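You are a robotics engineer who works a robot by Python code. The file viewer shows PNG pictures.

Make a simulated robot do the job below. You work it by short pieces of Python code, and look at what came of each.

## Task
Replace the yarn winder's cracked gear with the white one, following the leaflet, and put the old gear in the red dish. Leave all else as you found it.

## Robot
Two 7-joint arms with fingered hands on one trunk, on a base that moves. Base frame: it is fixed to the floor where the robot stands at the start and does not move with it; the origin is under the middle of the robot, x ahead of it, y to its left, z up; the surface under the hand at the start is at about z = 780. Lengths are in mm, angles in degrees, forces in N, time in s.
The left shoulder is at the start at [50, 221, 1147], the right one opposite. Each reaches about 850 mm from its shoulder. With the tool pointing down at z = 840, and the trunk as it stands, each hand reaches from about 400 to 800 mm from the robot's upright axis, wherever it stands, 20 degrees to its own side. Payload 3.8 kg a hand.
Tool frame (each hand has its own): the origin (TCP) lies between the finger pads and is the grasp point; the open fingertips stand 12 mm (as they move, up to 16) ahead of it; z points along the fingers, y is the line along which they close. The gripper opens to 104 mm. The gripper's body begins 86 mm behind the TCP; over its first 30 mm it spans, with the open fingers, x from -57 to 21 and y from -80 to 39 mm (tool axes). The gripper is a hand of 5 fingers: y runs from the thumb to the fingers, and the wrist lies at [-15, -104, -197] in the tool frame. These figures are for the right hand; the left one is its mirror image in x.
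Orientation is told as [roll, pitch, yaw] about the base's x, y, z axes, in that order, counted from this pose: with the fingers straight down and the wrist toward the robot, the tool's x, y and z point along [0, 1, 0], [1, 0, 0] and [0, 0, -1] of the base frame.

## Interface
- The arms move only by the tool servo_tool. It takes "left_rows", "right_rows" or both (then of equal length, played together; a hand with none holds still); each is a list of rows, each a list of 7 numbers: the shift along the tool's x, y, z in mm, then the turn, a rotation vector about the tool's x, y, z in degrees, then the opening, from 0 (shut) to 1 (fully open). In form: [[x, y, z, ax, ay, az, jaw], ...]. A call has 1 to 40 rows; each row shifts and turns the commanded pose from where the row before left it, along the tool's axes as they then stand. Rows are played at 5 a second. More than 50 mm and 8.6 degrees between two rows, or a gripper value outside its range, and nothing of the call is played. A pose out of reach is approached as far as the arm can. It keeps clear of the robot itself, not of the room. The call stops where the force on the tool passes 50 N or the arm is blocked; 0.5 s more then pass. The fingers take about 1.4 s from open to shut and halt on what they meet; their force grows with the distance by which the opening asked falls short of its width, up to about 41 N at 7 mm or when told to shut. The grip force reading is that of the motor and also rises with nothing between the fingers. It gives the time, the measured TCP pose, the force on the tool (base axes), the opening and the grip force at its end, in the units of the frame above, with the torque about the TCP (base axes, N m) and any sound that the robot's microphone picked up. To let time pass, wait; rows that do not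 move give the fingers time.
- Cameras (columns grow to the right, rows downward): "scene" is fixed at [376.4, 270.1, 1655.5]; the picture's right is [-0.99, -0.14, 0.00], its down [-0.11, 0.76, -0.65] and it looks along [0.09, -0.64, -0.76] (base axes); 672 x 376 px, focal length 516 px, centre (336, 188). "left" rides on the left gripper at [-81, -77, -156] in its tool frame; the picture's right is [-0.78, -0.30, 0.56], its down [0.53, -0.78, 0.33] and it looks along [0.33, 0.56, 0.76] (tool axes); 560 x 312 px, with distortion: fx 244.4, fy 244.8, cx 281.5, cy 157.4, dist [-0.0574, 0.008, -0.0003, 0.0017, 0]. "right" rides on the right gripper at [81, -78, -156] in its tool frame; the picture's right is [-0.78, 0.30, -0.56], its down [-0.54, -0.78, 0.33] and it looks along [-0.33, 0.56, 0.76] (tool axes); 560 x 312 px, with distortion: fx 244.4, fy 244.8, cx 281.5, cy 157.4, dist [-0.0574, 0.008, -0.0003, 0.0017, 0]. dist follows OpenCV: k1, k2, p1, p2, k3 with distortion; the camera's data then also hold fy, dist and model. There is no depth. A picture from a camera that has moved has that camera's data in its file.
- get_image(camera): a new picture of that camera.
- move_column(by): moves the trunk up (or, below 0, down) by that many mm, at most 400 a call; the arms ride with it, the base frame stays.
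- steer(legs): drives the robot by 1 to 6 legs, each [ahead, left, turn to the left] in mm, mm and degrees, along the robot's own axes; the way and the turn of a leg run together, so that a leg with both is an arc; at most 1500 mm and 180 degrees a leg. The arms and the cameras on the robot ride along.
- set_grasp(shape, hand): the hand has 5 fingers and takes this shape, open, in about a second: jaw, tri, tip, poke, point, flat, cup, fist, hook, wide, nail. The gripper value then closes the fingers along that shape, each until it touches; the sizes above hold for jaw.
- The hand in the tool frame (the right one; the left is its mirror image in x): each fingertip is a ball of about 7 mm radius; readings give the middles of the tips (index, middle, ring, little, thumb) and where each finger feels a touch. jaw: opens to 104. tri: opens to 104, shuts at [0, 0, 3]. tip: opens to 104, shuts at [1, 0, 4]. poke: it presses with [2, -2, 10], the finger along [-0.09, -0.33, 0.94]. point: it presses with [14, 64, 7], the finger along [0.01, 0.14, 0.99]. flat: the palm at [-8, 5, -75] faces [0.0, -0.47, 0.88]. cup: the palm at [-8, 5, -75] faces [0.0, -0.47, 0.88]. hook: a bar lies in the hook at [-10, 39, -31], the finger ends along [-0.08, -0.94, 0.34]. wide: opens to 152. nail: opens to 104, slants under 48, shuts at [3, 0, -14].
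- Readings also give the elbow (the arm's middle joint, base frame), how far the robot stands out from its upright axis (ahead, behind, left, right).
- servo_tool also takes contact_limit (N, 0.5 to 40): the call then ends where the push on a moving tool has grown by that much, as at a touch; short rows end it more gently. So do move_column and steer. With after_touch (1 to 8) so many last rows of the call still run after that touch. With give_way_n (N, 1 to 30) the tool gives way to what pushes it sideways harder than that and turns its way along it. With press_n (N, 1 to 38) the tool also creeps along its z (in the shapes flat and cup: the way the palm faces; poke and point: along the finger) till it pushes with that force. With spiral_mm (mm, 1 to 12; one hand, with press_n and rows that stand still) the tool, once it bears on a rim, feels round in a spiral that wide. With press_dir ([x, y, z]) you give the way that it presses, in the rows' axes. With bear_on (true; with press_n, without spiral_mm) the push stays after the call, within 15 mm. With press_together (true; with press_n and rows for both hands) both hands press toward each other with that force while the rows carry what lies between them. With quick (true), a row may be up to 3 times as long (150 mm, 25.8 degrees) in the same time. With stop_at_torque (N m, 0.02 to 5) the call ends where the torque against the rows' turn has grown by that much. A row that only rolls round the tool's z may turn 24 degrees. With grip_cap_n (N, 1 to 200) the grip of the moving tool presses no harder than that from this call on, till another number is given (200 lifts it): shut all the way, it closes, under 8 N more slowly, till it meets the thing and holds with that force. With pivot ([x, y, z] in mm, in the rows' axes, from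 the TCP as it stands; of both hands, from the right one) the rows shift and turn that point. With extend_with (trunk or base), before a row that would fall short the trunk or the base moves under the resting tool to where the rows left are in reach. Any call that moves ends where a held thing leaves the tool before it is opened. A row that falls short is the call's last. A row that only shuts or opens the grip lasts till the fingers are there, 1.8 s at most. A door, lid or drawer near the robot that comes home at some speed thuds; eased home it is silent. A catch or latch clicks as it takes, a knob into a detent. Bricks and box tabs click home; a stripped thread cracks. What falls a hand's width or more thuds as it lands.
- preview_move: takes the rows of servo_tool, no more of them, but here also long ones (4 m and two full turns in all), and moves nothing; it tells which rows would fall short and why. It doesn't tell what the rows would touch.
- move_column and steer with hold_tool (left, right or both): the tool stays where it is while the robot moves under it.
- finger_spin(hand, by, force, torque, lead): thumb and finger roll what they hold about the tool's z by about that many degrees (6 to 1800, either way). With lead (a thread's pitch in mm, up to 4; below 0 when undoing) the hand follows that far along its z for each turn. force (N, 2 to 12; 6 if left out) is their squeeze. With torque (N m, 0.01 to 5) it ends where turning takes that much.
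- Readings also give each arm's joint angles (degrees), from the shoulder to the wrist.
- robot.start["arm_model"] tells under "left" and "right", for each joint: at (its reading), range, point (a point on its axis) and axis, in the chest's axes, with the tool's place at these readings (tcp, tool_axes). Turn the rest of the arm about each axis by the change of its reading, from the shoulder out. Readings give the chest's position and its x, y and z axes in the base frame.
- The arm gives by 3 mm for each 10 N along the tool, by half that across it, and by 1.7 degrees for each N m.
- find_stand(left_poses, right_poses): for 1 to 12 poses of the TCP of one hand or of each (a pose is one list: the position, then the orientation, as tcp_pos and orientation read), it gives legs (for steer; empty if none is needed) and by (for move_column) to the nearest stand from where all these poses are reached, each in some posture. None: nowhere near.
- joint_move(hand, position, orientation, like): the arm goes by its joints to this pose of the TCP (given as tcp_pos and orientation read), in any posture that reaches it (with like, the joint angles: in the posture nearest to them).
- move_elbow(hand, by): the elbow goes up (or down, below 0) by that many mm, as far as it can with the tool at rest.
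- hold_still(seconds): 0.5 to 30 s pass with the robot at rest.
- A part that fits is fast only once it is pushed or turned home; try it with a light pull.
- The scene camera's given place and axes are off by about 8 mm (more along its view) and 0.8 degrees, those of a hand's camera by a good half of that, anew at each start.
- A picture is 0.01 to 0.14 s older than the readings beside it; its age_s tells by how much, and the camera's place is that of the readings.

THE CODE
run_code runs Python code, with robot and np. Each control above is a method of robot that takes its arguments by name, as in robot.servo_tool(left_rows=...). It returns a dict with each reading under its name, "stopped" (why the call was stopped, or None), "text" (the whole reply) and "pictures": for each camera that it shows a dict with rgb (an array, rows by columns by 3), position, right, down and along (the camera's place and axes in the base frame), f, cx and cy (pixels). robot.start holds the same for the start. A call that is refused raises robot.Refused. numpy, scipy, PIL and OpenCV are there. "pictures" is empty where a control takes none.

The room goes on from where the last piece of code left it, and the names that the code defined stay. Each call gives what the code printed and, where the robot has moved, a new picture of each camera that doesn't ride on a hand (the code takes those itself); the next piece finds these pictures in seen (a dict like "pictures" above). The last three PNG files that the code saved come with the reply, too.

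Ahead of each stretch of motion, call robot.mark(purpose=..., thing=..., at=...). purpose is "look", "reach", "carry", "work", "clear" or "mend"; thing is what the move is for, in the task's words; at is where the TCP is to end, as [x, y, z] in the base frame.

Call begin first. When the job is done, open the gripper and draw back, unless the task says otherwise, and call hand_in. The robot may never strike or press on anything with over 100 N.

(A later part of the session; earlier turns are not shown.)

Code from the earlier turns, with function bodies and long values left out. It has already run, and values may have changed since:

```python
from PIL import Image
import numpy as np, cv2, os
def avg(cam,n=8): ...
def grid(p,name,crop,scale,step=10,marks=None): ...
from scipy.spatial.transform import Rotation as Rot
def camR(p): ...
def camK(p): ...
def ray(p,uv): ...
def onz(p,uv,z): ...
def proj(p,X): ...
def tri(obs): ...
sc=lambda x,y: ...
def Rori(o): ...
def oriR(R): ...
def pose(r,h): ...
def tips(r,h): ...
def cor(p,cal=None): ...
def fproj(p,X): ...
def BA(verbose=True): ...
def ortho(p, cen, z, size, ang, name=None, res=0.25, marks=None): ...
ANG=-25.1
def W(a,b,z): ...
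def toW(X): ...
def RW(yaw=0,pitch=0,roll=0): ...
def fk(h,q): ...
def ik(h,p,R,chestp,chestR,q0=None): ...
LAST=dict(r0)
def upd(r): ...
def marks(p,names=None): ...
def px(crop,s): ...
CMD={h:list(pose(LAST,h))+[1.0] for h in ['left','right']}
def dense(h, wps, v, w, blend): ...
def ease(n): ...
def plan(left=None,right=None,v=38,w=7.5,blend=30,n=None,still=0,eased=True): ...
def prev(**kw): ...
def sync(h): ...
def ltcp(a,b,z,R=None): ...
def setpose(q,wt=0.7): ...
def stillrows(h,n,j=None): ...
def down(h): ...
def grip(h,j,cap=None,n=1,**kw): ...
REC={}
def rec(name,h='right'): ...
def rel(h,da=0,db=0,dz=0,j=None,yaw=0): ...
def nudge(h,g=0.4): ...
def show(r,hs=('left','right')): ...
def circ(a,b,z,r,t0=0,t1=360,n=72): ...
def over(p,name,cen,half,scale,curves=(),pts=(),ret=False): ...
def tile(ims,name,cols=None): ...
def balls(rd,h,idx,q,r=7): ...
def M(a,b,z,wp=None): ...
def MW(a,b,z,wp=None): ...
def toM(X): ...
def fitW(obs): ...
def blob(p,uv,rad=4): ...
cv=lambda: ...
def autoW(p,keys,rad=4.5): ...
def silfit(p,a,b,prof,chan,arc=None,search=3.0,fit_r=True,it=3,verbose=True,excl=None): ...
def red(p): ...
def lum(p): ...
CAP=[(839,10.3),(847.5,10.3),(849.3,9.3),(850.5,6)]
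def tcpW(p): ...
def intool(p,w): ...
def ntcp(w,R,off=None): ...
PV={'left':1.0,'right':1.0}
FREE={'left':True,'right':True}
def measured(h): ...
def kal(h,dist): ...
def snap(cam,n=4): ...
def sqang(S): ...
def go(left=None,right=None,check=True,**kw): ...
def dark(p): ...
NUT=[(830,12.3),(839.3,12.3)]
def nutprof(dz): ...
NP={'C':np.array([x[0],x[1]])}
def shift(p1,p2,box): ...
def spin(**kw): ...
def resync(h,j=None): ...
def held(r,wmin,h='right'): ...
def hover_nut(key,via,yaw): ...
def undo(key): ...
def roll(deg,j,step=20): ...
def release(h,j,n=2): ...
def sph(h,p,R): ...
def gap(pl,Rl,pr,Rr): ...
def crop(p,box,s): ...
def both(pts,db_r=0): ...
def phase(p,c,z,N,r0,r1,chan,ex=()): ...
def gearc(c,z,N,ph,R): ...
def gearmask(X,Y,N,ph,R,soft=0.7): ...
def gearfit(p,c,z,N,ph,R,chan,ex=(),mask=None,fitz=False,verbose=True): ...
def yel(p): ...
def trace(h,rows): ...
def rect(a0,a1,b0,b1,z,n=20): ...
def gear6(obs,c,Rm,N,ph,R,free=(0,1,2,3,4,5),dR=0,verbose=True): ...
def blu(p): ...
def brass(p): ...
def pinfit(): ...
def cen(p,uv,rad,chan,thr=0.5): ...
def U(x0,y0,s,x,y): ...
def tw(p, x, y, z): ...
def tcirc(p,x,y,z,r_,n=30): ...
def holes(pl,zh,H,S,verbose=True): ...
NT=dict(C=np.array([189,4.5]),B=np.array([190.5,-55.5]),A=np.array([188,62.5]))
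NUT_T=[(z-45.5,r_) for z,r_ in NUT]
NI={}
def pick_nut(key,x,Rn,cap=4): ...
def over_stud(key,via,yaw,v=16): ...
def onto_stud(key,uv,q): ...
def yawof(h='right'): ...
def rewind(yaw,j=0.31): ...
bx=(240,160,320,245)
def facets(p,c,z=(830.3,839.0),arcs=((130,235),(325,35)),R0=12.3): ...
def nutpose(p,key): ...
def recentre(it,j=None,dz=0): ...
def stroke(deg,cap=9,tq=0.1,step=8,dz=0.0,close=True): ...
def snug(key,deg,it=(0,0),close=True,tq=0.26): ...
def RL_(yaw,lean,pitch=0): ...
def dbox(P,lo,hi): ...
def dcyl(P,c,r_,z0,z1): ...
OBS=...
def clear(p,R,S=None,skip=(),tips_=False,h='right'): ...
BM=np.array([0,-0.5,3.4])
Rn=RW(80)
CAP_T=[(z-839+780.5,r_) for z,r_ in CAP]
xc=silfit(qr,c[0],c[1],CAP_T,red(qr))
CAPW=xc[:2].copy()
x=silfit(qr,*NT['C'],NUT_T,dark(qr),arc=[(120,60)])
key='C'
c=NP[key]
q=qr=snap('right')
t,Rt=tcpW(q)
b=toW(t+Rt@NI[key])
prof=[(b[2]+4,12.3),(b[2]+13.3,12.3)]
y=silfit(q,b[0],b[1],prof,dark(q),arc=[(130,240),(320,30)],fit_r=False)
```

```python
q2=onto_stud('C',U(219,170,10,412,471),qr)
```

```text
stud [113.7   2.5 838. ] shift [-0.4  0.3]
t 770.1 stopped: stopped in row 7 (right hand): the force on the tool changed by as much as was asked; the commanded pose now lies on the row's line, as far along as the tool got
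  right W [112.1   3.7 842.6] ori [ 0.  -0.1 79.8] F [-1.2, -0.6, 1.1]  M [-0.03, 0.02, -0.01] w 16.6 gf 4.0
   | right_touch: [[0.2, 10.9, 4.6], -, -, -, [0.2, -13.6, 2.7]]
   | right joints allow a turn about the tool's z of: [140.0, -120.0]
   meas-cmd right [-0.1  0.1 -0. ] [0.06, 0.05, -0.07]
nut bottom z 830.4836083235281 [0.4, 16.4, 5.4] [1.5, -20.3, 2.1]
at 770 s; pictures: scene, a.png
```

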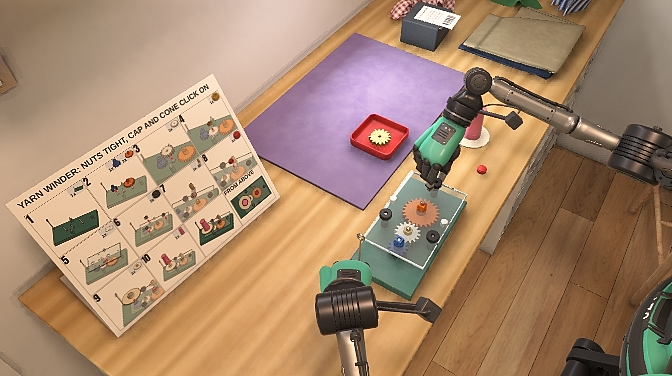

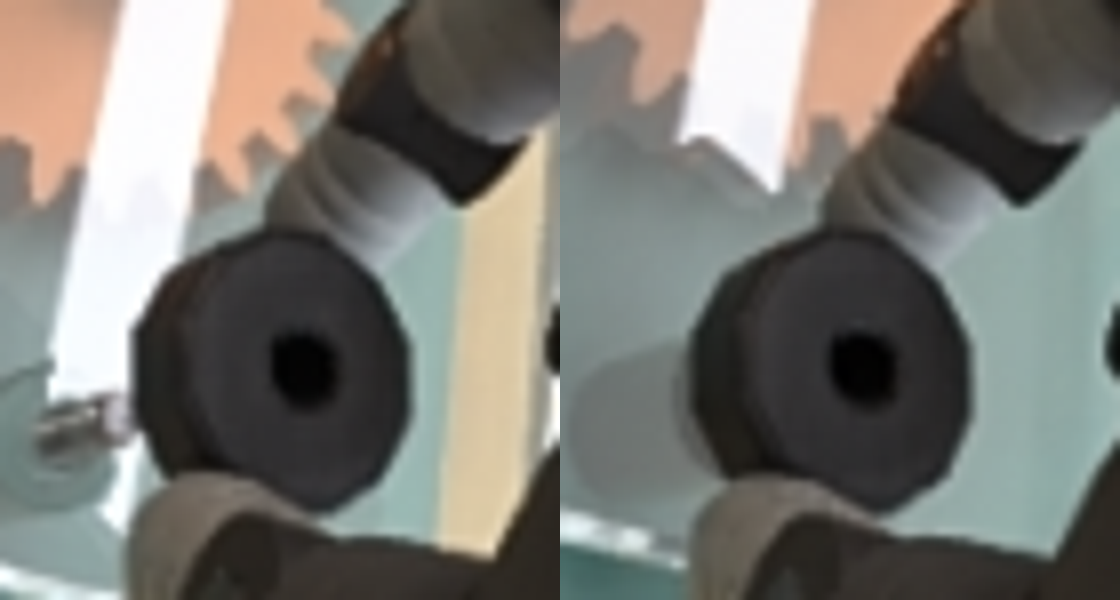

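```python
robot.mark(purpose='work',thing='third nut: screw it tight',at=W(*NP['C'],840).tolist())
r=release('right',0.31)
R=CMD['right'][1]
r=go(right=[(CMD['right'][0]+R@np.array([0.8,-1.5,0]),R,0.31)],n=1,filt=False,quiet=True)
resync('right',0.31);FREE['right']=False
q5=snap('right')
prof=[(z+3.3,r_) for z,r_ in NUT];x=silfit(q5,*NP['C'],prof,dark(q5),arc=[(120,60)]);it=intool(q5,(x[0],x[1],838.3));print(it,toW(CMD['right'][0]))
assert np.hypot(it[0],it[1])<1.8
r=spin(by=1300,force=6,torque=0.12,lead=0.7)
resync('right',(r['right_gripper_width'])/104);FREE['right']=False
q3=snap('right');x,it,f0=nutpose(q3,'C');over(q3,'a.png',(*NP['C'],835),50,8,[circ(x[0],x[1],z,r_) for z,r_ in NUT])
```

```text
fit right [112.35, 3.49, 0.01] n 105 mad 0.19
[-0.9  0.2  4.2] [112.4   2.6 842.5]
t 826.4 stopped: the twist at the wrist rose to the torque asked for
  right W [115.8   0.3 838.4] ori [ 0.4 -0.7 78.2] F [-0.6, 0.3, 0.0]  M [-0.02, 0.02, -0.03] w 43.6 gf 0.0
   | fingers rolled: 918.0
   | strokes: 21
   | stopped: the twist at the wrist rose to the torque asked for
   tips [0.3, 28.5, 4.0] [-0.2, -28.2, 3.1]
  nut [112.9   2.1] in tool [-1.7  3.3] facets (np.float64(-8.9), np.float64(0.16))
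at 827 s; pictures: scene, a.png
```

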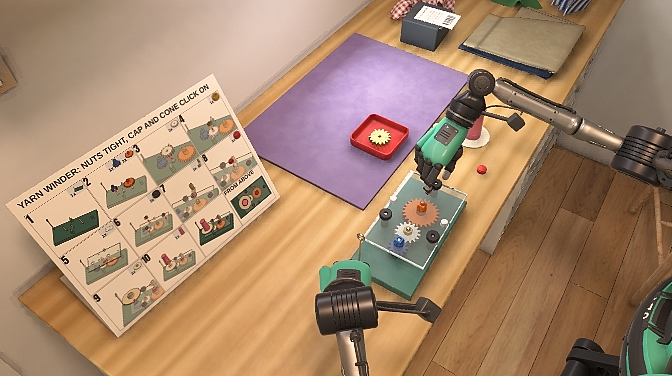

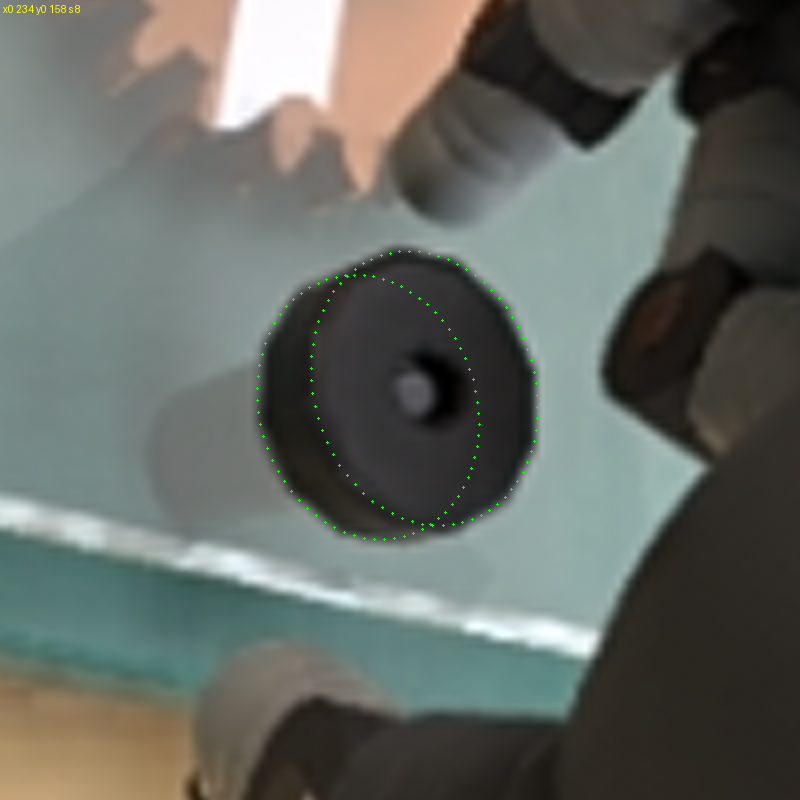

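```python
NP['C']=x[:2].copy()
r=go(right=[(W(*NP['C'],840.4),RW(66),0.33)],v=3,w=6,filt=False)
resync('right',0.33);FREE['right']=False
q5=snap('right');x,it,f0=nutpose(q5,'C')
assert np.hypot(it[0],it[1])<2.0 and CMD['right'][0][2]<841.8
r=snug('C',27,(it[0]*0.8,it[1]*0.8))
```

```text
t 827.6 stopped: None
  right W [114.    2.4 840.5] ori [-0.1  0.  66.3] F [0.3, -0.5, -0.9]  M [0.04, -0.01, -0.01] w 32.5 gf 0.1
   | right joints allow a turn about the tool's z of: [130.0, -130.0]
   meas-cmd right [1.1 0.3 0.1] [0.09, -0.04, 0.3]
  nut [113.1   2.2] in tool [-0.   0.1] facets (np.float64(-8.2), np.float64(0.15))
t 830.9 stopped: None
  right W [113.1   2.6 839.5] ori [ 0.1  0.1 39.6] F [-2.6, -1.6, -0.2] [-1.9, -2.05, -0.15] M [-0.01, 0.01, 0.15] w 20.7 gf 17.7
   | right_touch: [[2.0, 12.7, 3.8], -, -, -, [-1.5, -11.9, 3.5]]
   | right joints allow a turn about the tool's z of: [100.0, -160.0]
[3.7, 15.5, 3.5] [-2.6, -16.9, 3.2]
  nut [113.4   2.5] in tool [-0.2 -0. ] facets (np.float64(-8.2), np.float64(0.15))
at 831 s; pictures: scene, a.png
```

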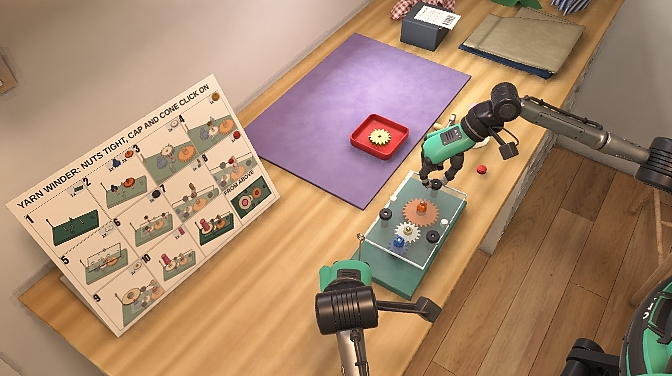

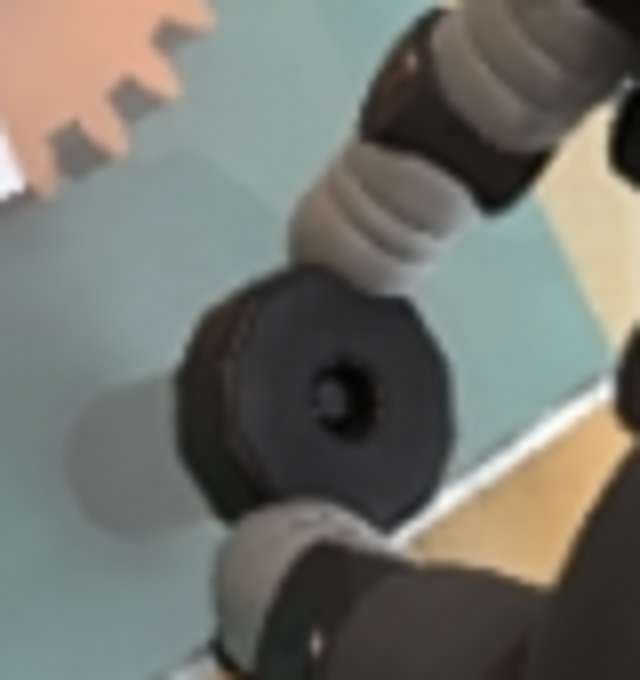

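```python
rows=[[0,0,0,0,0,0,0.0]]*2+[[0,0,0,0,0,3.0,0.0]]*4+[[0,0,0,0,0,0,0.0]]*2
r=upd(robot.servo_tool(right_rows=rows,grip_cap_n=24,stop_at_torque=0.13))
show(r,['right']);print(r['right_fingertips'][0],r['right_fingertips'][4])
resync('right',0.0);FREE['right']=False
q=snap('right');nutpose(q,'C');crop(q,bx,8).save('a.png')
```

```text
t 833.5 stopped: None
  right W [114.6   3.  841.3] ori [-0.2 -0.1 27.8] F [-1.8, -3.8, -0.7] [-2.71, -2.96, 0.07] M [0.02, 0.04, 0.18] w 19.3 gf 23.9
   | right_touch: [[2.7, 11.9, 3.4], -, -, -, [0.5, -13.1, 2.8]]
   | right joints allow a turn about the tool's z of: [90.0, -170.0]
[2.1, 15.3, 3.3] [0.2, -16.6, 2.7]
  nut [113.4   2.1] in tool [ 1.1 -0.1] facets (np.float64(11.7), np.float64(0.17))
at 834 s; pictures: scene, a.png
```

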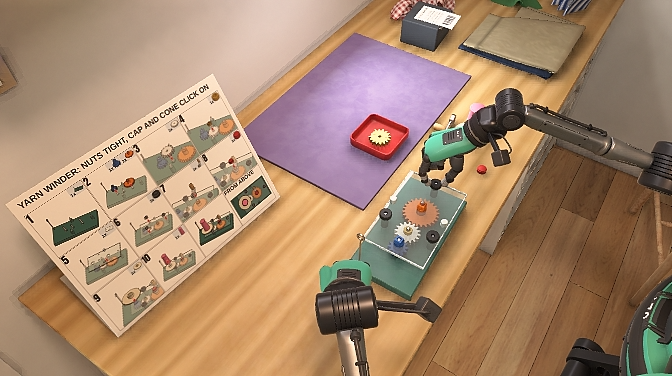

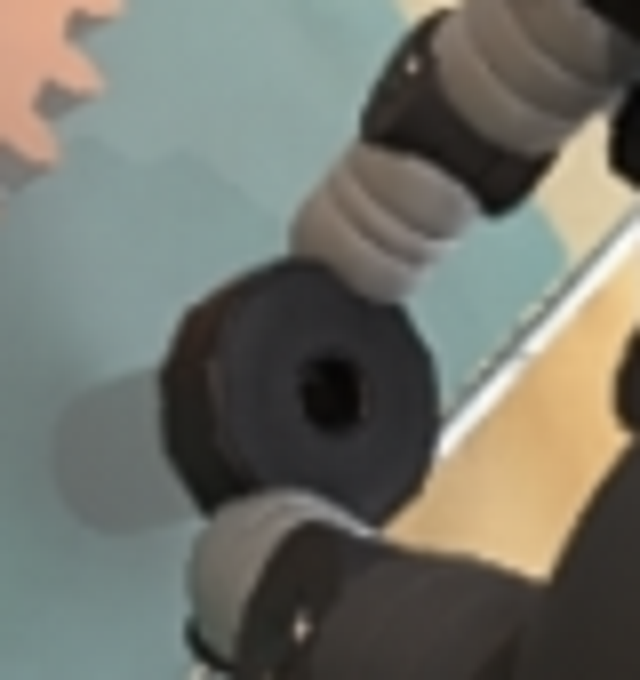

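```python
rows=[[0,0,0,0,0,3.0,0.0]]*2+[[0,0,0,0,0,0,0.0]]*1
r=upd(robot.servo_tool(right_rows=rows,stop_at_torque=0.1))
show(r,['right']);print(r['right_fingertips'][0],r['right_fingertips'][4])
resync('right',0.0);FREE['right']=False
q=snap('right');nutpose(q,'C')
qs=snap('scene');grid(qs,'a.png',(425,100,495,160),14,step=5)
over(REC['nutC_fallen']['other'],'b.png',(320,90,790),24,18)
print([k for k in REC if 'cr' in k.lower() or 'cap' in k.lower() or 'cone' in k.lower()])
```

```text
t 834.6 stopped: None
  right W [114.2   2.6 841.2] ori [-0.2 -0.1 21.5] F [-1.0, -3.8, 0.0]  M [-0.01, -0.02, 0.26] w 19.8 gf 24.4
   | right_touch: [[1.9, 12.7, 3.0], -, -, -, [1.1, -13.4, 2.9]]
   | right joints allow a turn about the tool's z of: [120.0, -180.0]
[2.1, 15.3, 3.3] [0.2, -16.6, 2.7]
  nut [113.9   3. ] in tool [0.3 0.2] facets (np.float64(8.3), np.float64(0.14))
['cone_on', 'cone_pulled', 'cone_down', 'cone_rel', 'cap_on', 'cap_pulled', 'cap_down', 'cap_rel', 'crank_on', 'crank_up', 'crank_down']
at 835 s; pictures: scene, a.png, b.png
```

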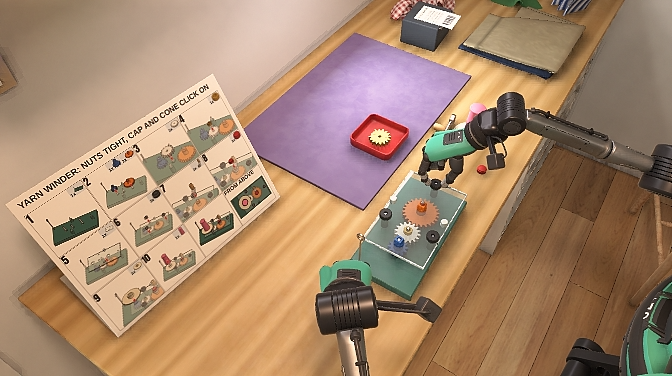

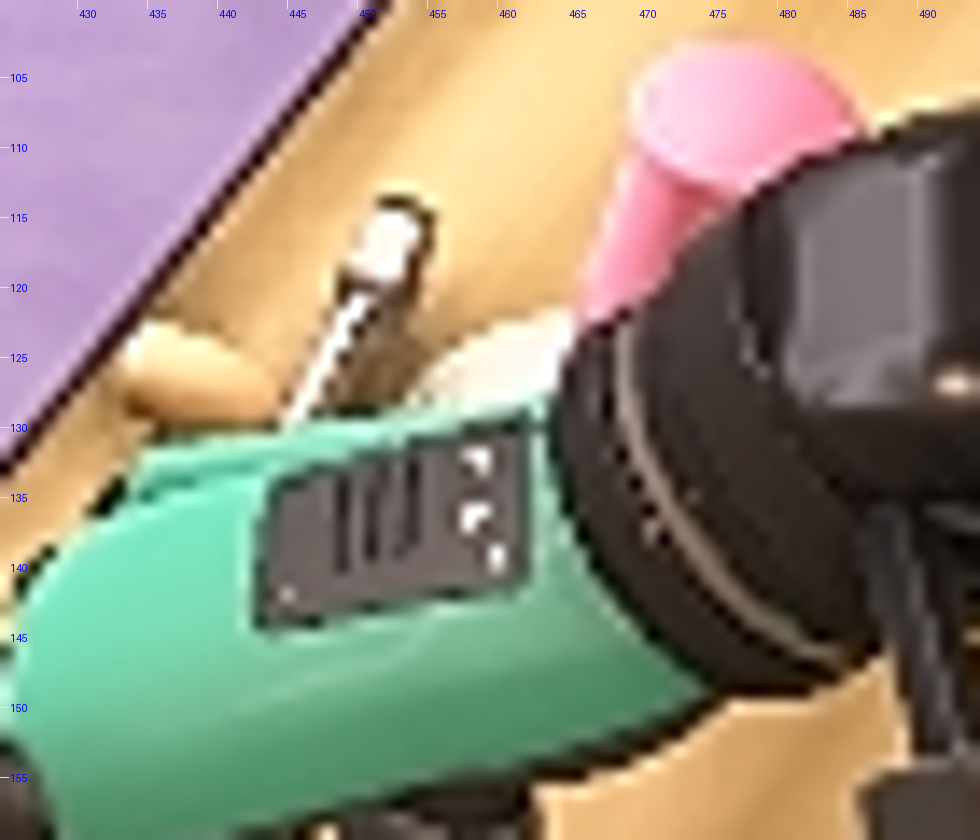

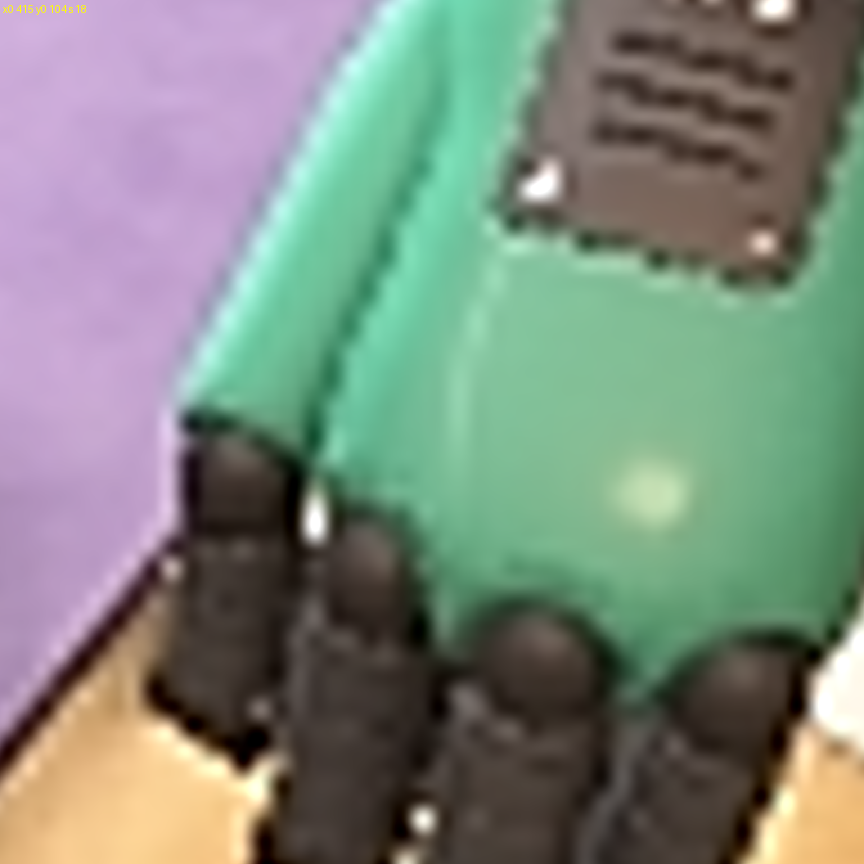

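```python
for k in ['crank_on','crank_up','crank_down','cap_on','cap_pulled']:
    rd=REC[k]['rd'];print(k,np.round(toW(rd['right_tcp_pos']),1),np.array(rd['right_orientation'])-[0,0,ANG],rd['right_shape'],rd['right_gripper_width'],rd['right_finger_force'],rd['right_fingertips'][0],rd['right_fingertips'][4],rd['time'])
tile([crop(REC[k]['pic'],(200,100,380,280),3.5) for k in ['crank_on','crank_up']],'a.png')
Image.fromarray(REC['crank_down']['pic']['rgb']).resize((1400,780),Image.BICUBIC).save('b.png')
Image.fromarray(REC['crank_on']['other']['rgb']).resize((1400,780),Image.BICUBIC).save('c.png')
```

```text
crank_on [ 47.3   1.5 839.1] [-0.2  0.  84.3] tip 16.0 7.6 [0.3, 16.5, 3.9] [-1.3, -17.7, 3.1] 97.5
crank_up [ 47.5   1.2 858.2] [ 0.2 -0.1 84.3] tip 15.1 8.3 [0.8, 14.3, 3.5] [-1.2, -15.8, 2.7] 99.7
crank_down [208.   70.4 843.6] [ 0.2 -0.7 87.4] tip 0.0 7.9 [2.3, 4.1, 3.4] [-1.0, -5.5, 2.4] 104.3
cap_on [ 77.9  19.9 831.2] [ -0.1  -0.5 129.6] nail 18.5 11.9 [3.1, 17.3, -13.4] [3.1, -16.8, -14.6] 67.8
cap_pulled [ 79.4  21.2 837.7] [ -0.1  -0.5 129.7] nail 15.4 5.3 [3.4, 14.8, -12.8] [2.6, -15.9, -14.9] 69.4
at 835 s; pictures: a.png, b.png, c.png
```

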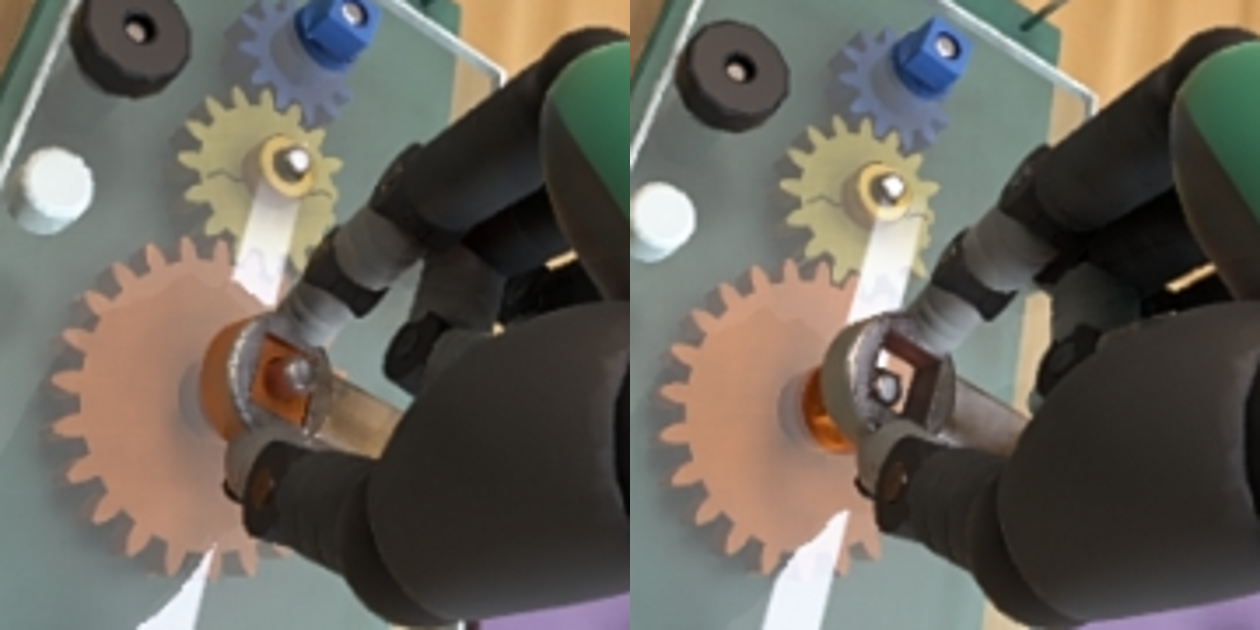

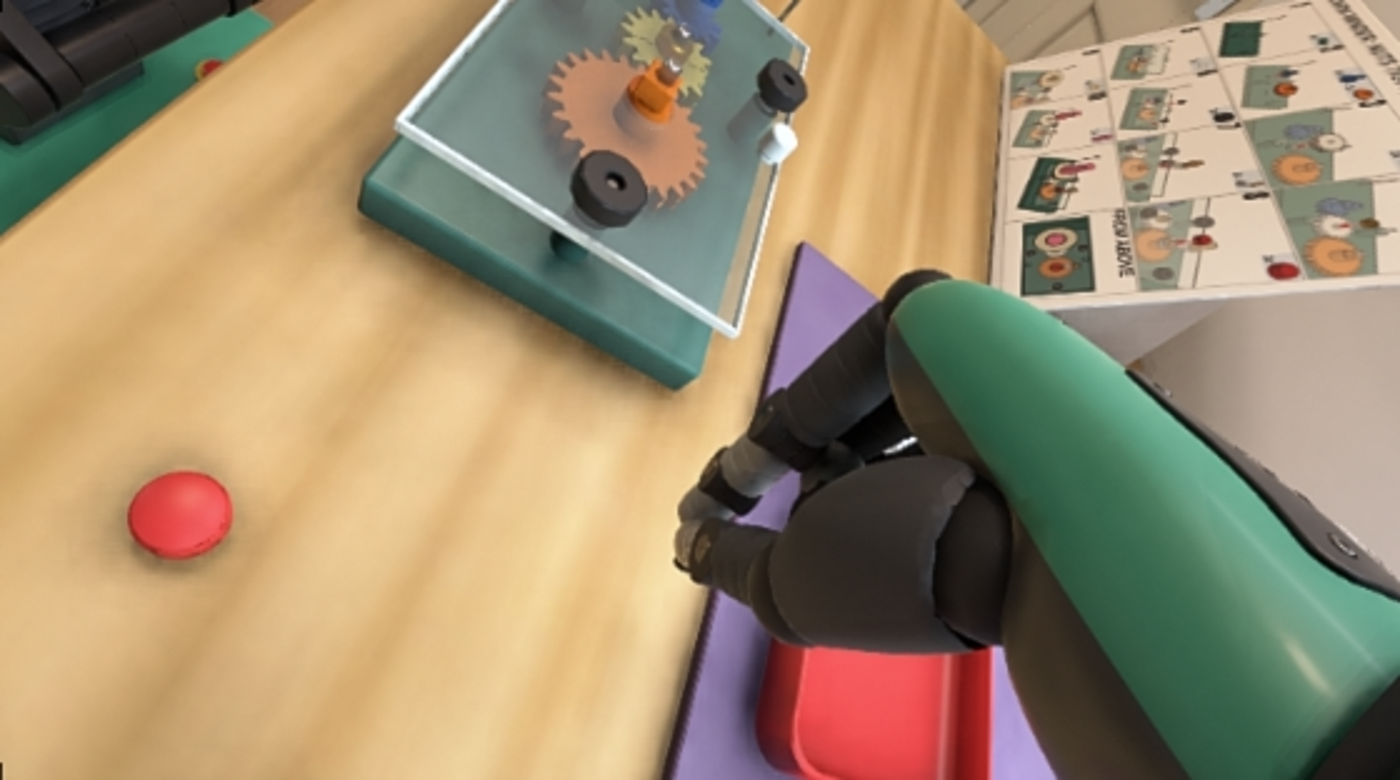

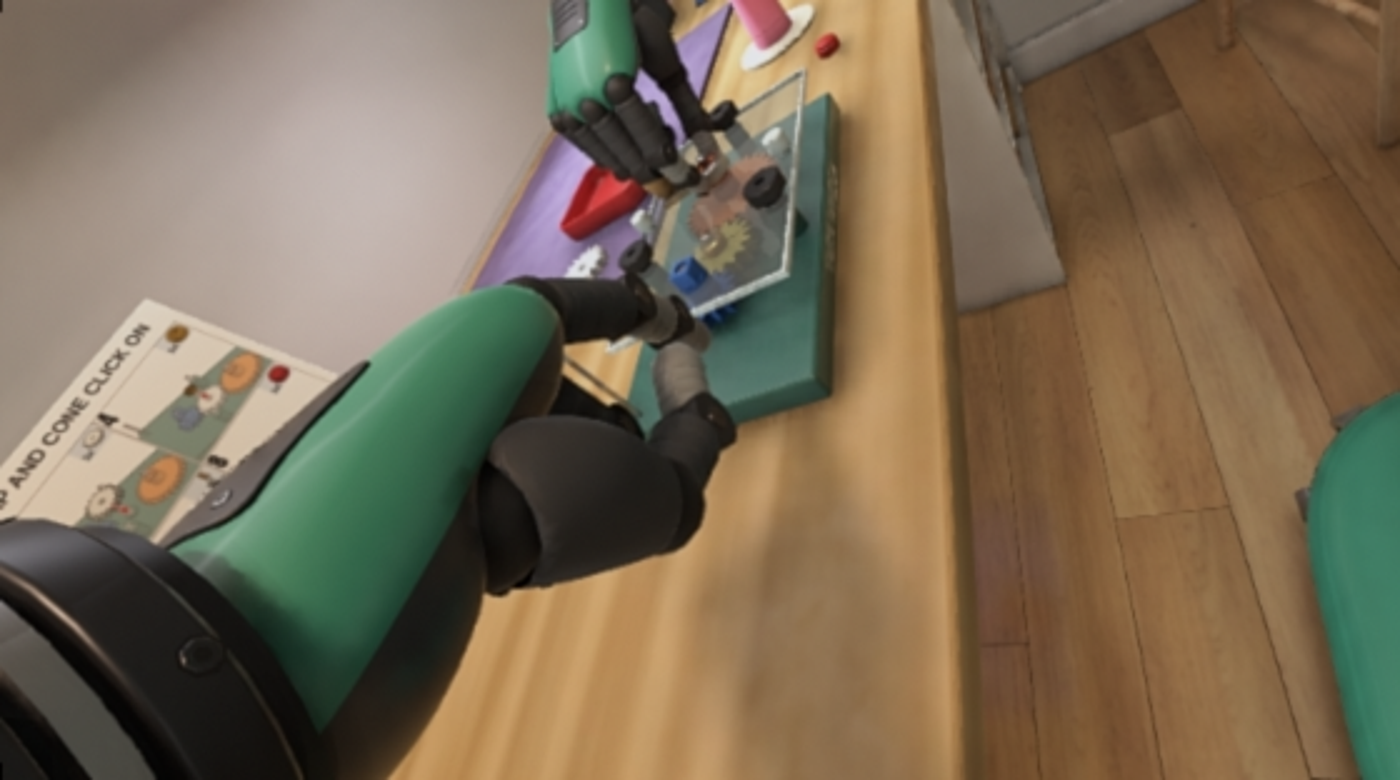

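```python
q=cor(qs)
for n_,uv,z in [('knob tip',(434.3,124.5),789),('knob base',(443,128.5),789),('hub top',(452,116.5),806),('arm top edge',(446.5,127),798.5)]:
    print(n_,toW(onz(q,uv,z)))
e=REC['cone_rel'];print(toW(onz(q,(476.5,107.5),865)),toW(onz(q,(476.5,107.5),875)))
del OBS['crank'];OBS['cap']=lambda P:dcyl(P,CAPW,10.5,780,792)
for yaw,lean in [(95,10),(95,15),(95,20),(95,25),(95,30)]:
    R=RL_(yaw,lean);p=ntcp((293,99,790),R,BM);print(yaw,lean,clear(p,R),clear(p,R,tips_=True)[0])
    rows,_=plan(right=[(W(200,40,880),RW(60),None),(p+[0,0,50],R,None),(p,R,None)],v=50,w=8.5,eased=False)
    print('    ',robot.preview_move(**rows)['text'].split('\n')[0])
for c,yaw,lean in [((200,-10,790),0,20),((200,-10,790),0,-41),((195,-10,790),0,-41),((200,10,790),0,-41),((200,-10,790),15,-41),((205,0,800),90,49),((200,-10,800),70,49),((210,0,800),60,49)]:
    R=RL_(yaw,lean);print(c,yaw,lean,clear(ntcp(c,R,BM),R))
```

```text
knob tip [325.8 105.2 789. ]
knob base [324.8  80.9 789. ]
hub top [358.2  75.9 806. ]
arm top edge [324.3  73.  798.5]
[352.5  21.9 865. ] [340.5  18.8 875. ]
95 10 [(22.2, 'dish', [-27.0, 30.0, -38.0]), (27.1, 'cone', [5.0, -35.0, -85.0]), (32.4, 'mat', [-10.0, 32.0, -35.0])] (1.9, 'table', [0.0, 22.0, 4.0])
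     right hand would fall short: row 9, 10 (row 9: the arm is stretched; short by 25.0 mm and 8.0 degrees; the last pose is in reach with the trunk moved by -200.0 mm; with extend_with the robot looks for a place from which the rows are in reach)
95 15 [(19.9, 'cone', [5.0, -35.0, -85.0]), (26.0, 'dish', [-27.0, 30.0, -38.0]), (32.7, 'table', [4.0, 42.0, -32.0])] (1.9, 'table', [0.0, 22.0, 4.0])
     right hand would fall short: row 9, 10 (row 9: the arm is stretched; short by 16.0 mm and 5.0 degrees; the last pose is in reach with the trunk moved by -150.0 mm; with extend_with the robot looks for a place from which the rows are in reach)
95 20 [(13.0, 'cone', [5.0, -35.0, -85.0]), (29.8, 'dish', [-27.0, 30.0, -38.0]), (31.4, 'table', [4.0, 42.0, -32.0])] (1.9, 'table', [0.0, 22.0, 4.0])
     right hand would fall short: row 10, 11 (row 10: the arm is stretched; short by 4.0 mm and 1.0 degrees; the last pose is in reach with the trunk moved by -150.0 mm; with extend_with the robot looks for a place from which the rows are in reach)
95 25 [(6.4, 'cone', [5.0, -35.0, -85.0]), (29.9, 'table', [4.0, 42.0, -32.0]), (30.5, 'disc', [3.0, -38.0, -50.0])] (2.0, 'table', [0.0, 22.0, 4.0])
     right hand would fall short: row 11 (row 11: the arm is stretched; short by 7.0 mm and 0.0 degrees; the last pose is in reach with the trunk moved by -100.0 mm; with extend_with the robot looks for a place from which the rows are in reach)
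95 30 [(0.2, 'cone', [5.0, -35.0, -85.0]), (26.5, 'disc', [3.0, -38.0, -50.0]), (28.2, 'table', [4.0, 42.0, -32.0])] (0.2, 'cone', [5.0, -35.0, -85.0])
     every row is in reach
(200, -10, 790) 0 20 [(31.1, 'studC', [5.0, 15.0, -88.0]), (31.4, 'table', [4.0, 42.0, -32.0]), (31.8, 'cover', [3.0, -38.0, -50.0])]
(200, -10, 790) 0 -41 [(5.5, 'table', [-45.0, 25.0, -45.0]), (18.8, 'cone', [-32.0, -15.0, -112.0]), (25.1, 'disc', [-38.0, 10.0, -85.0])]
(195, -10, 790) 0 -41 [(5.5, 'table', [-45.0, 25.0, -45.0]), (22.7, 'cone', [-32.0, -15.0, -112.0]), (28.2, 'cap', [3.0, -38.0, -50.0])]
(200, 10, 790) 0 -41 [(5.5, 'table', [-45.0, 25.0, -45.0]), (8.0, 'cone', [-32.0, -15.0, -112.0]), (23.6, 'disc', [-38.0, 10.0, -85.0])]
(200, -10, 790) 15 -41 [(2.9, 'cone', [-15.0, -45.0, -138.0]), (5.5, 'table', [-45.0, 25.0, -45.0]), (25.3, 'cap', [3.0, -38.0, -50.0])]
(205, 0, 800) 90 49 [(19.2, 'base', [4.0, 42.0, -32.0]), (19.5, 'cover', [4.0, 42.0, -32.0]), (25.2, 'cap', [3.0, -38.0, -50.0])]
(200, -10, 800) 70 49 [(7.0, 'cover', [4.0, 42.0, -32.0]), (12.8, 'base', [4.0, 42.0, -32.0]), (22.6, 'studC', [4.0, 42.0, -32.0])]
(210, 0, 800) 60 49 [(13.7, 'cover', [8.0, 30.0, -75.0]), (16.7, 'base', [4.0, 42.0, -32.0]), (23.4, 'studC', [4.0, 42.0, -32.0])]
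at 835 s; pictures: scene
```

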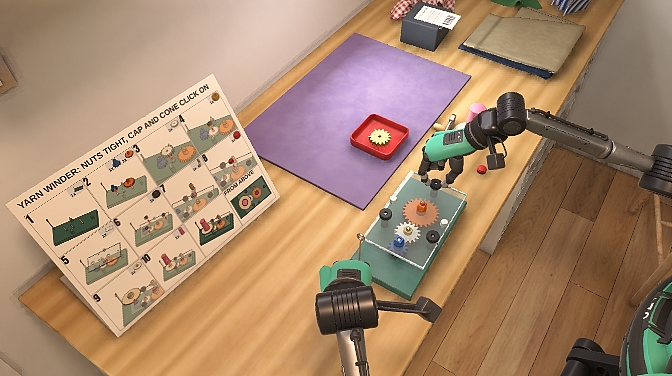

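```python
def ori(R): 
    # [roll,pitch,yaw] as the readings give it
    R0=np.array([[0,1,0],[1,0,0],[0,0,-1.]]).T
    return Rot.from_matrix(R@R0.T).as_euler('xyz',degrees=True)
print(ori(RW(30)),ori(RL_(88,75)))
KC=(325.3,95,790)
for yaw,lean in [(90,0),(90,10),(90,20),(-90,0),(-90,15),(-90,30),(-90,45),(90,-40)]:
    R=RL_(yaw,lean);p=ntcp(KC,R,BM);print(yaw,lean,clear(p,R))
    rows,_=plan(right=[(W(200,40,880),RW(np.sign(yaw)*40),None),(p+[0,0,50],R,None),(p,R,None)],v=50,w=8.5,eased=False)
    print('    ',robot.preview_move(**rows)['text'].split('\n')[0])
    print('    ',robot.find_stand(right_poses=[[*map(float,p),*map(float,ori(R))],[*map(float,p+[0,0,40]),*map(float,ori(R))]])['text'])
```

```text
[0.  0.  4.9] [-75.    0.   62.9]
90 0 [(30.0, 'mat', [-10.0, 32.0, -35.0]), (30.2, 'dish', [-27.0, 30.0, -38.0]), (32.2, 'cone', [5.0, -35.0, -85.0])]
     right hand would fall short: row 7, 8, 9, 10 (row 7: the arm is stretched; short by 6.0 mm and 2.0 degrees; the last pose is in reach with the trunk moved by -150.0 mm; with extend_with the robot looks for a place from which the rows are in reach)
     legs: [[150.0, -75.0, 0.0]]
by: -100.0
90 10 [(17.0, 'cone', [5.0, -35.0, -85.0]), (32.8, 'mat', [-10.0, 32.0, -35.0]), (33.7, 'table', [4.0, 42.0, -32.0])]
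     right hand would fall short: row 8, 9, 10 (row 8: the arm is stretched; short by 9.0 mm and 3.0 degrees; the last pose is in reach with the trunk moved by -200.0 mm; with extend_with the robot looks for a place from which the rows are in reach)
     legs: [[150.0, 0.0, 0.0]]
by: -100.0
90 20 [(2.0, 'cone', [0.0, -15.0, -112.0]), (30.1, 'disc', [3.0, -38.0, -50.0]), (31.4, 'table', [4.0, 42.0, -32.0])]
     right hand would fall short: row 9, 10 (row 9: the arm is stretched; short by 6.0 mm and 2.0 degrees; the last pose is in reach with the trunk moved by -150.0 mm; with extend_with the robot looks for a place from which the rows are in reach)
     legs: [[75.0, -75.0, 0.0]]
by: -100.0
-90 0 [(0.6, 'cone', [-45.0, 25.0, -45.0]), (25.4, 'disc', [-27.0, 30.0, -38.0]), (29.6, 'mat', [4.0, 42.0, -32.0])]
     every row is in reach
     legs: [[75.0, 0.0, 0.0]]
by: -100.0
-90 15 [(14.7, 'cone', [-45.0, 25.0, -45.0]), (25.4, 'mat', [4.0, 42.0, -32.0]), (30.9, 'dish', [3.0, -38.0, -50.0])]
     right hand would fall short: row 14, 15 (row 14: the arm is stretched; short by 7.0 mm and 3.0 degrees; the last pose is in reach with the trunk moved by -150.0 mm; with extend_with the robot looks for a place from which the rows are in reach)
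     legs: [[150.0, -75.0, 0.0]]
by: 0.0
-90 30 [(20.7, 'mat', [4.0, 42.0, -32.0]), (21.3, 'dish', [3.0, -38.0, -50.0]), (28.2, 'table', [4.0, 42.0, -32.0])]
     right hand would fall short: row 14, 15, 16 (row 14: the arm is stretched; short by 15.0 mm and 6.0 degrees; the last pose is in reach with the trunk moved by -150.0 mm; with extend_with the robot looks for a place from which the rows are in reach)
     legs: [[150.0, 0.0, 0.0]]
by: -100.0
-90 45 [(13.4, 'dish', [3.0, -38.0, -50.0]), (14.2, 'mat', [4.0, 42.0, -32.0]), (21.7, 'table', [4.0, 42.0, -32.0])]
     right hand would fall short: row 14, 15, 16, 17 (row 14: the arm is stretched; short by 17.0 mm and 8.0 degrees; no clear posture reaches the last pose from here; it does with the base 100.0 mm ahead and 0.0 to the left and the trunk moved by -150.0; with extend_with the robot looks for a place from which the rows are in reach)
     legs: [[150.0, 0.0, 0.0]]
by: -200.0
90 -40 [(-0.8, 'mat', [-45.0, 25.0, -45.0]), (6.7, 'table', [-45.0, 25.0, -45.0]), (20.5, 'dish', [-10.0, 32.0, -35.0])]
     right hand would fall short: row 6, 7, 8, 9, 10, 11 (row 6: the arm is stretched; short by 13.0 mm and 6.0 degrees; no clear posture reaches the last pose from here; it does with the base 200.0 mm ahead and 0.0 to the left and the trunk moved by -150.0; with extend_with the robot looks for a place from which the rows are in reach)
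     legs: [[225.0, -150.0, 0.0]]
by: -100.0
at 835 s; pictures: scene
```

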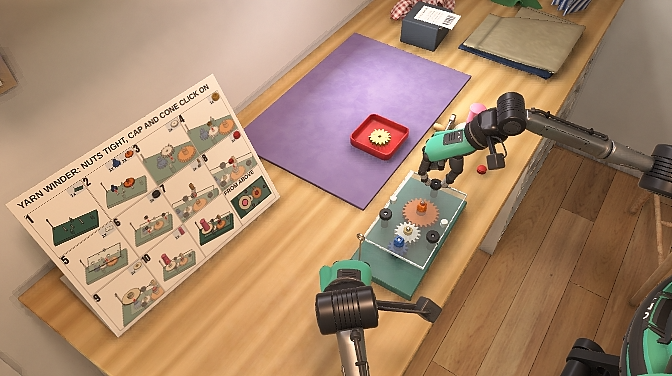

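```python
def chain(wps,v=50,w=8.5):
    rows,_=plan(right=wps,v=v,w=w,eased=False,blend=5)
    rr=rows['right_rows']
    # merge rows into long ones for the preview
    T=trace('right',rr);idx=sorted(set(np.linspace(0,len(T)-1,min(len(T),38)).round().astype(int)));p,R,_=CMD['right'];out=[]
    for i in idx:
        p2,R2=T[i];out.append([*map(float,R.T@(p2-p)),*map(float,np.degrees(Rot.from_matrix(R.T@R2).as_rotvec())),0.2]);p,R=p2,R2
    print(len(out),robot.preview_move(right_rows=out)['text'].split('\n')[0])
def P_(c,yaw,lean,j=None,off=None,pitch=0):
    R=RL_(yaw,lean,pitch);return (ntcp(c,R,BM if off is None else off),R,j)
for lean in (5,8,10,12):
    print(lean,clear(*P_((325.3,98,790),-90,lean)[:2]),end=' ');chain([P_((220,60,890),-30,0),P_((320,98,835),-88,lean),P_((325.3,98,790),-90,lean)])
for lean in (-20,-25,-30,-35):
    print(lean,clear(*P_((51,39,854),174.5,lean)[:2]),end=' ');chain([P_((200,-50,850),85,20),P_((130,0,890),130,lean),P_((51,39,880),174.5,lean),P_((51,39,854),174.5,lean)])
for c,yaw,lean in [((205,-55,790),90,60),((205,-55,790),90,65),((200,-50,790),90,65),((200,-40,790),90,65),((205,-20,790),90,62),((215,10,790),80,60),((215,-5,790),80,62)]:
    print(c,yaw,lean,clear(*P_(c,yaw,lean)[:2]))
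```

```text
5 [(8.0, 'cone', [-45.0, 25.0, -45.0]), (27.6, 'mat', [4.0, 42.0, -32.0]), (30.0, 'disc', [-27.0, 30.0, -38.0])] 14 every row is in reach
8 [(10.8, 'cone', [-45.0, 25.0, -45.0]), (26.9, 'mat', [4.0, 42.0, -32.0]), (32.1, 'disc', [-27.0, 30.0, -38.0])] 14 every row is in reach
10 [(12.7, 'cone', [-45.0, 25.0, -45.0]), (26.4, 'mat', [4.0, 42.0, -32.0]), (32.6, 'dish', [3.0, -38.0, -50.0])] 14 right hand would fall short: row 14 (row 14: the arm is stretched; short by 17.0 mm and 1.0 degrees; the last pose is in reach with the trunk moved by -100.0 mm; with extend_with the robot looks for a place from which the rows are in reach)
12 [(14.6, 'cone', [-45.0, 25.0, -45.0]), (25.9, 'mat', [4.0, 42.0, -32.0]), (31.3, 'dish', [3.0, -38.0, -50.0])] 14 right hand would fall short: row 14 (row 14: the arm is stretched; short by 36.0 mm and 2.0 degrees; the last pose is in reach with the trunk moved by -150.0 mm; with extend_with the robot looks for a place from which the rows are in reach)
-20 [(31.0, 'org', [-10.0, 32.0, -35.0]), (36.9, 'nutA', [-45.0, 25.0, -45.0]), (46.7, 'cover', [-27.0, 30.0, -38.0])] 21 right hand would fall short: row 17, 18, 19, 20, 21 (row 17: joint 3, 6 at its end (1 is at the shoulder); short by 17.0 mm and 8.0 degrees; the last pose is in reach with the trunk moved by -100.0 mm; with extend_with the robot looks for a place from which the rows are in reach)
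-25 [(30.0, 'org', [-10.0, 32.0, -35.0]), (31.9, 'nutA', [-45.0, 25.0, -45.0]), (41.8, 'cover', [-45.0, 25.0, -45.0])] 21 right hand would fall short: row 16, 17, 18, 19, 20, 21 (row 16: joint 3, 6 at its end (1 is at the shoulder); short by 9.0 mm and 4.0 degrees; no clear posture reaches the last pose from here; it does with the base 100.0 mm ahead and 0.0 to the left; it does with the tool turned by [-14.0, -23.0, 13.0] degrees about the base axes; with extend_with the robot looks for a place from which the rows are in reach)
-30 [(26.9, 'nutA', [-45.0, 25.0, -45.0]), (29.0, 'org', [-10.0, 32.0, -35.0]), (36.4, 'cover', [-45.0, 25.0, -45.0])] 22 right hand would fall short: row 16, 17, 18, 19, 20, 21, 22 (row 16: joint 6 at its end (1 is at the shoulder); short by 10.0 mm and 7.0 degrees; no clear posture reaches the last pose from here; it does with the base 100.0 mm ahead and 0.0 to the left; it does with the tool turned by [-13.0, -22.0, 15.0] degrees about the base axes; with extend_with the robot looks for a place from which the rows are in reach)
-35 [(22.0, 'nutA', [-45.0, 25.0, -45.0]), (28.0, 'org', [-10.0, 32.0, -35.0]), (30.8, 'cover', [-45.0, 25.0, -45.0])] 22 right hand would fall short: row 16, 17, 18, 19, 20, 21, 22 (row 16: joint 6 at its end (1 is at the shoulder); short by 10.0 mm and 8.0 degrees; no clear posture reaches the last pose from here; it does with the base 100.0 mm ahead and 0.0 to the left; it does with the tool turned by [-13.0, -21.0, 17.0] degrees about the base axes; with extend_with the robot looks for a place from which the rows are in reach)
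(205, -55, 790) 90 60 [(13.7, 'table', [4.0, 42.0, -32.0]), (15.7, 'base', [4.0, 42.0, -32.0]), (28.3, 'cover', [4.0, 42.0, -32.0])]
(205, -55, 790) 90 65 [(10.8, 'table', [4.0, 42.0, -32.0]), (15.9, 'base', [4.0, 42.0, -32.0]), (30.1, 'cover', [4.0, 42.0, -32.0])]
(200, -50, 790) 90 65 [(8.9, 'base', [4.0, 42.0, -32.0]), (10.8, 'table', [4.0, 42.0, -32.0]), (24.2, 'cover', [4.0, 42.0, -32.0])]
(200, -40, 790) 90 65 [(4.9, 'base', [4.0, 42.0, -32.0]), (10.8, 'table', [4.0, 42.0, -32.0]), (21.2, 'cover', [4.0, 42.0, -32.0])]
(205, -20, 790) 90 62 [(7.8, 'cap', [3.0, -38.0, -50.0]), (10.0, 'base', [4.0, 42.0, -32.0]), (12.6, 'table', [4.0, 42.0, -32.0])]
(215, 10, 790) 80 60 [(6.5, 'cap', [3.0, -38.0, -50.0]), (13.7, 'table', [4.0, 42.0, -32.0]), (15.1, 'base', [4.0, 42.0, -32.0])]
(215, -5, 790) 80 62 [(5.0, 'cap', [3.0, -38.0, -50.0]), (12.6, 'table', [4.0, 42.0, -32.0]), (14.8, 'base', [4.0, 42.0, -32.0])]
at 835 s; pictures: scene
```

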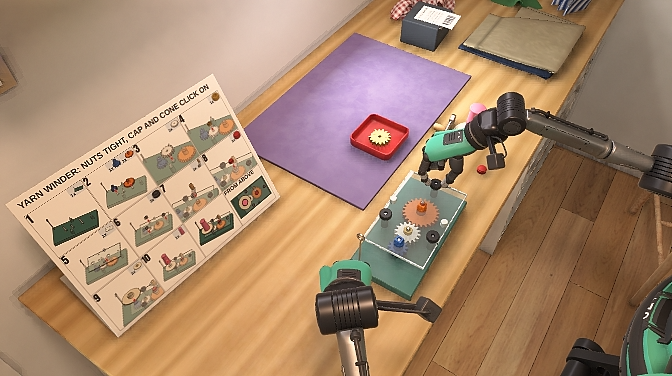

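```python
pre=[P_((220,60,890),-30,0),P_((320,98,835),-88,7),P_((325.3,98,790),-90,7),P_((245,92,800),-90,7)]
for c,yaw,lean in [((215,30,808),-90,-55),((215,60,808),-90,-55),((215,30,808),-75,-55),((210,30,808),-60,-55),((210,50,808),-70,-55),((210,50,808),-70,-50),((200,40,808),-45,-55)]:
    print(c,yaw,lean,clear(*P_(c,yaw,lean)[:2]),end=' ');chain(pre+[P_(c,yaw,lean)])
for c,yaw in [((215,20,806),90),((215,20,806),105),((210,20,806),120),((210,40,806),110)]:
    print(c,yaw,clear(*P_(c,yaw,0)[:2]),end=' ');chain([P_((200,20,870),50,0),P_(c,yaw,0),P_((200,20,880),70,0),P_((51,39,880),-5,0),P_((51,39,854),-5,0)])
```

```text
(215, 30, 808) -90 -55 [(2.4, 'cap', [-45.0, 25.0, -45.0]), (7.4, 'table', [-45.0, 25.0, -45.0]), (30.1, 'cover', [-15.0, -45.0, -138.0])] 23 every row is in reach
(215, 60, 808) -90 -55 [(7.4, 'table', [-45.0, 25.0, -45.0]), (23.2, 'cap', [-38.0, 10.0, -85.0]), (23.8, 'cover', [-15.0, -65.0, -158.0])] 23 every row is in reach
(215, 30, 808) -75 -55 [(4.2, 'cap', [-45.0, 25.0, -45.0]), (7.4, 'table', [-45.0, 25.0, -45.0]), (42.6, 'cover', [3.0, -38.0, -50.0])] 23 every row is in reach
(210, 30, 808) -60 -55 [(7.4, 'table', [-45.0, 25.0, -45.0]), (15.6, 'cap', [-38.0, 10.0, -85.0]), (43.1, 'disc', [-45.0, 25.0, -45.0])] 24 every row is in reach
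(210, 50, 808) -70 -55 [(7.4, 'table', [-45.0, 25.0, -45.0]), (16.0, 'cap', [-38.0, 10.0, -85.0]), (42.1, 'cover', [3.0, -38.0, -50.0])] 24 every row is in reach
(210, 50, 808) -70 -50 [(13.1, 'table', [-45.0, 25.0, -45.0]), (24.4, 'cap', [-38.0, 10.0, -85.0]), (42.2, 'cover', [3.0, -38.0, -50.0])] 23 every row is in reach
(200, 40, 808) -45 -55 [(7.4, 'table', [-45.0, 25.0, -45.0]), (23.8, 'cap', [-38.0, 10.0, -85.0]), (36.6, 'disc', [-38.0, 10.0, -85.0])] 25 every row is in reach
(215, 20, 806) 90 [(32.4, 'cover', [4.0, 42.0, -32.0]), (37.9, 'studC', [4.0, 42.0, -32.0]), (42.1, 'base', [4.0, 42.0, -32.0])] 20 every row is in reach
(215, 20, 806) 105 [(34.7, 'cover', [4.0, 42.0, -32.0]), (39.0, 'studC', [4.0, 42.0, -32.0]), (43.5, 'base', [4.0, 42.0, -32.0])] 24 every row is in reach
(210, 20, 806) 120 [(31.8, 'cover', [-27.0, 30.0, -38.0]), (39.0, 'studC', [-27.0, 30.0, -38.0]), (43.6, 'base', [4.0, 42.0, -32.0])] 27 every row is in reach
(210, 40, 806) 110 [(31.4, 'cover', [4.0, 42.0, -32.0]), (38.4, 'studC', [4.0, 42.0, -32.0]), (41.5, 'base', [4.0, 42.0, -32.0])] 25 every row is in reach
at 835 s; pictures: scene
```

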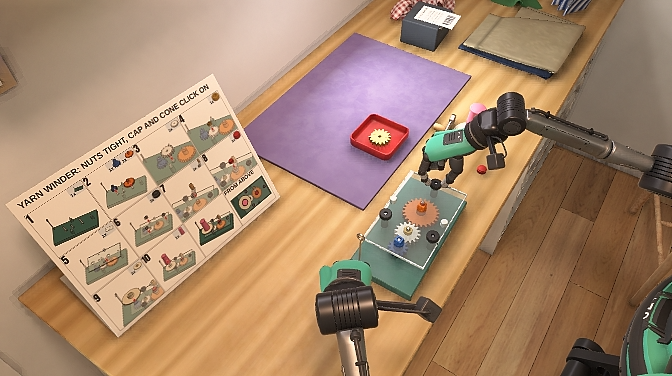

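```python
robot.mark(purpose='clear',thing='third nut',at=W(120,6,878).tolist())
r=release('right',0.33);print(r['right_ft_force'],r.get('right_touch'))
resync('right',0.33);PV['right']=4
robot.mark(purpose='mend',thing='crank: take it by its knob to stand it up',at=P_((325.3,98,790),-90,7)[0].tolist())
wps=[rel('right',0,0,34),P_((200,55,882),-35,2,0.28),P_((296,96,866),-84,6,0.26),P_((320,98,826),-90,7,0.26)]
rows,_=plan(right=wps,v=24,blend=14)
cl=[clear(p,R,tips_=True)[0] for p,R in trace('right',rows['right_rows'])];print([(c[0],c[1]) for c in cl])
r=go(right=wps,v=24,blend=14)
qr=snap('right');qs=snap('scene')
over(qr,'a.png',(335,85,795),90,5,balls(LAST,'right',[0,4],qr,6.7))
Image.fromarray(qr['rgb']).resize((1400,780),Image.BICUBIC).save('b.png')
crop(qs,(400,60,520,170),8).save('c.png')
```

```text
[0.1, -0.1, -0.2] None
[(3.1, 'studC'), (16.9, 'studC'), (26.4, 'studC'), (28.5, 'studC'), (32.1, 'studC'), (37.5, 'studC'), (44.5, 'studC'), (52.7, 'studC'), (62.0, 'studC'), (70.0, 'cover'), (77.2, 'cover'), (73.2, 'cone'), (64.2, 'cone'), (56.4, 'cone'), (50.0, 'cone'), (44.9, 'cone'), (39.3, 'cone'), (24.1, 'cone'), (13.5, 'cone'), (10.7, 'cone')]
t 840.8 stopped: None
  right W [321.4  98.7 829. ] ori [ -7.1   0.1 -89.8] F [0.4, 0.3, -0.1]  M [-0.03, 0.02, 0.02] w 27.1 gf 0.0
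   | right joints allow a turn about the tool's z of: [0.0, -120.0]
   meas-cmd right [ 0.9  0.3 -0.4] [-0.1, 0.1, 0.2]
   est right [321.8  98.4 829.3]
at 841 s; pictures: scene, a.png, b.png, c.png
```

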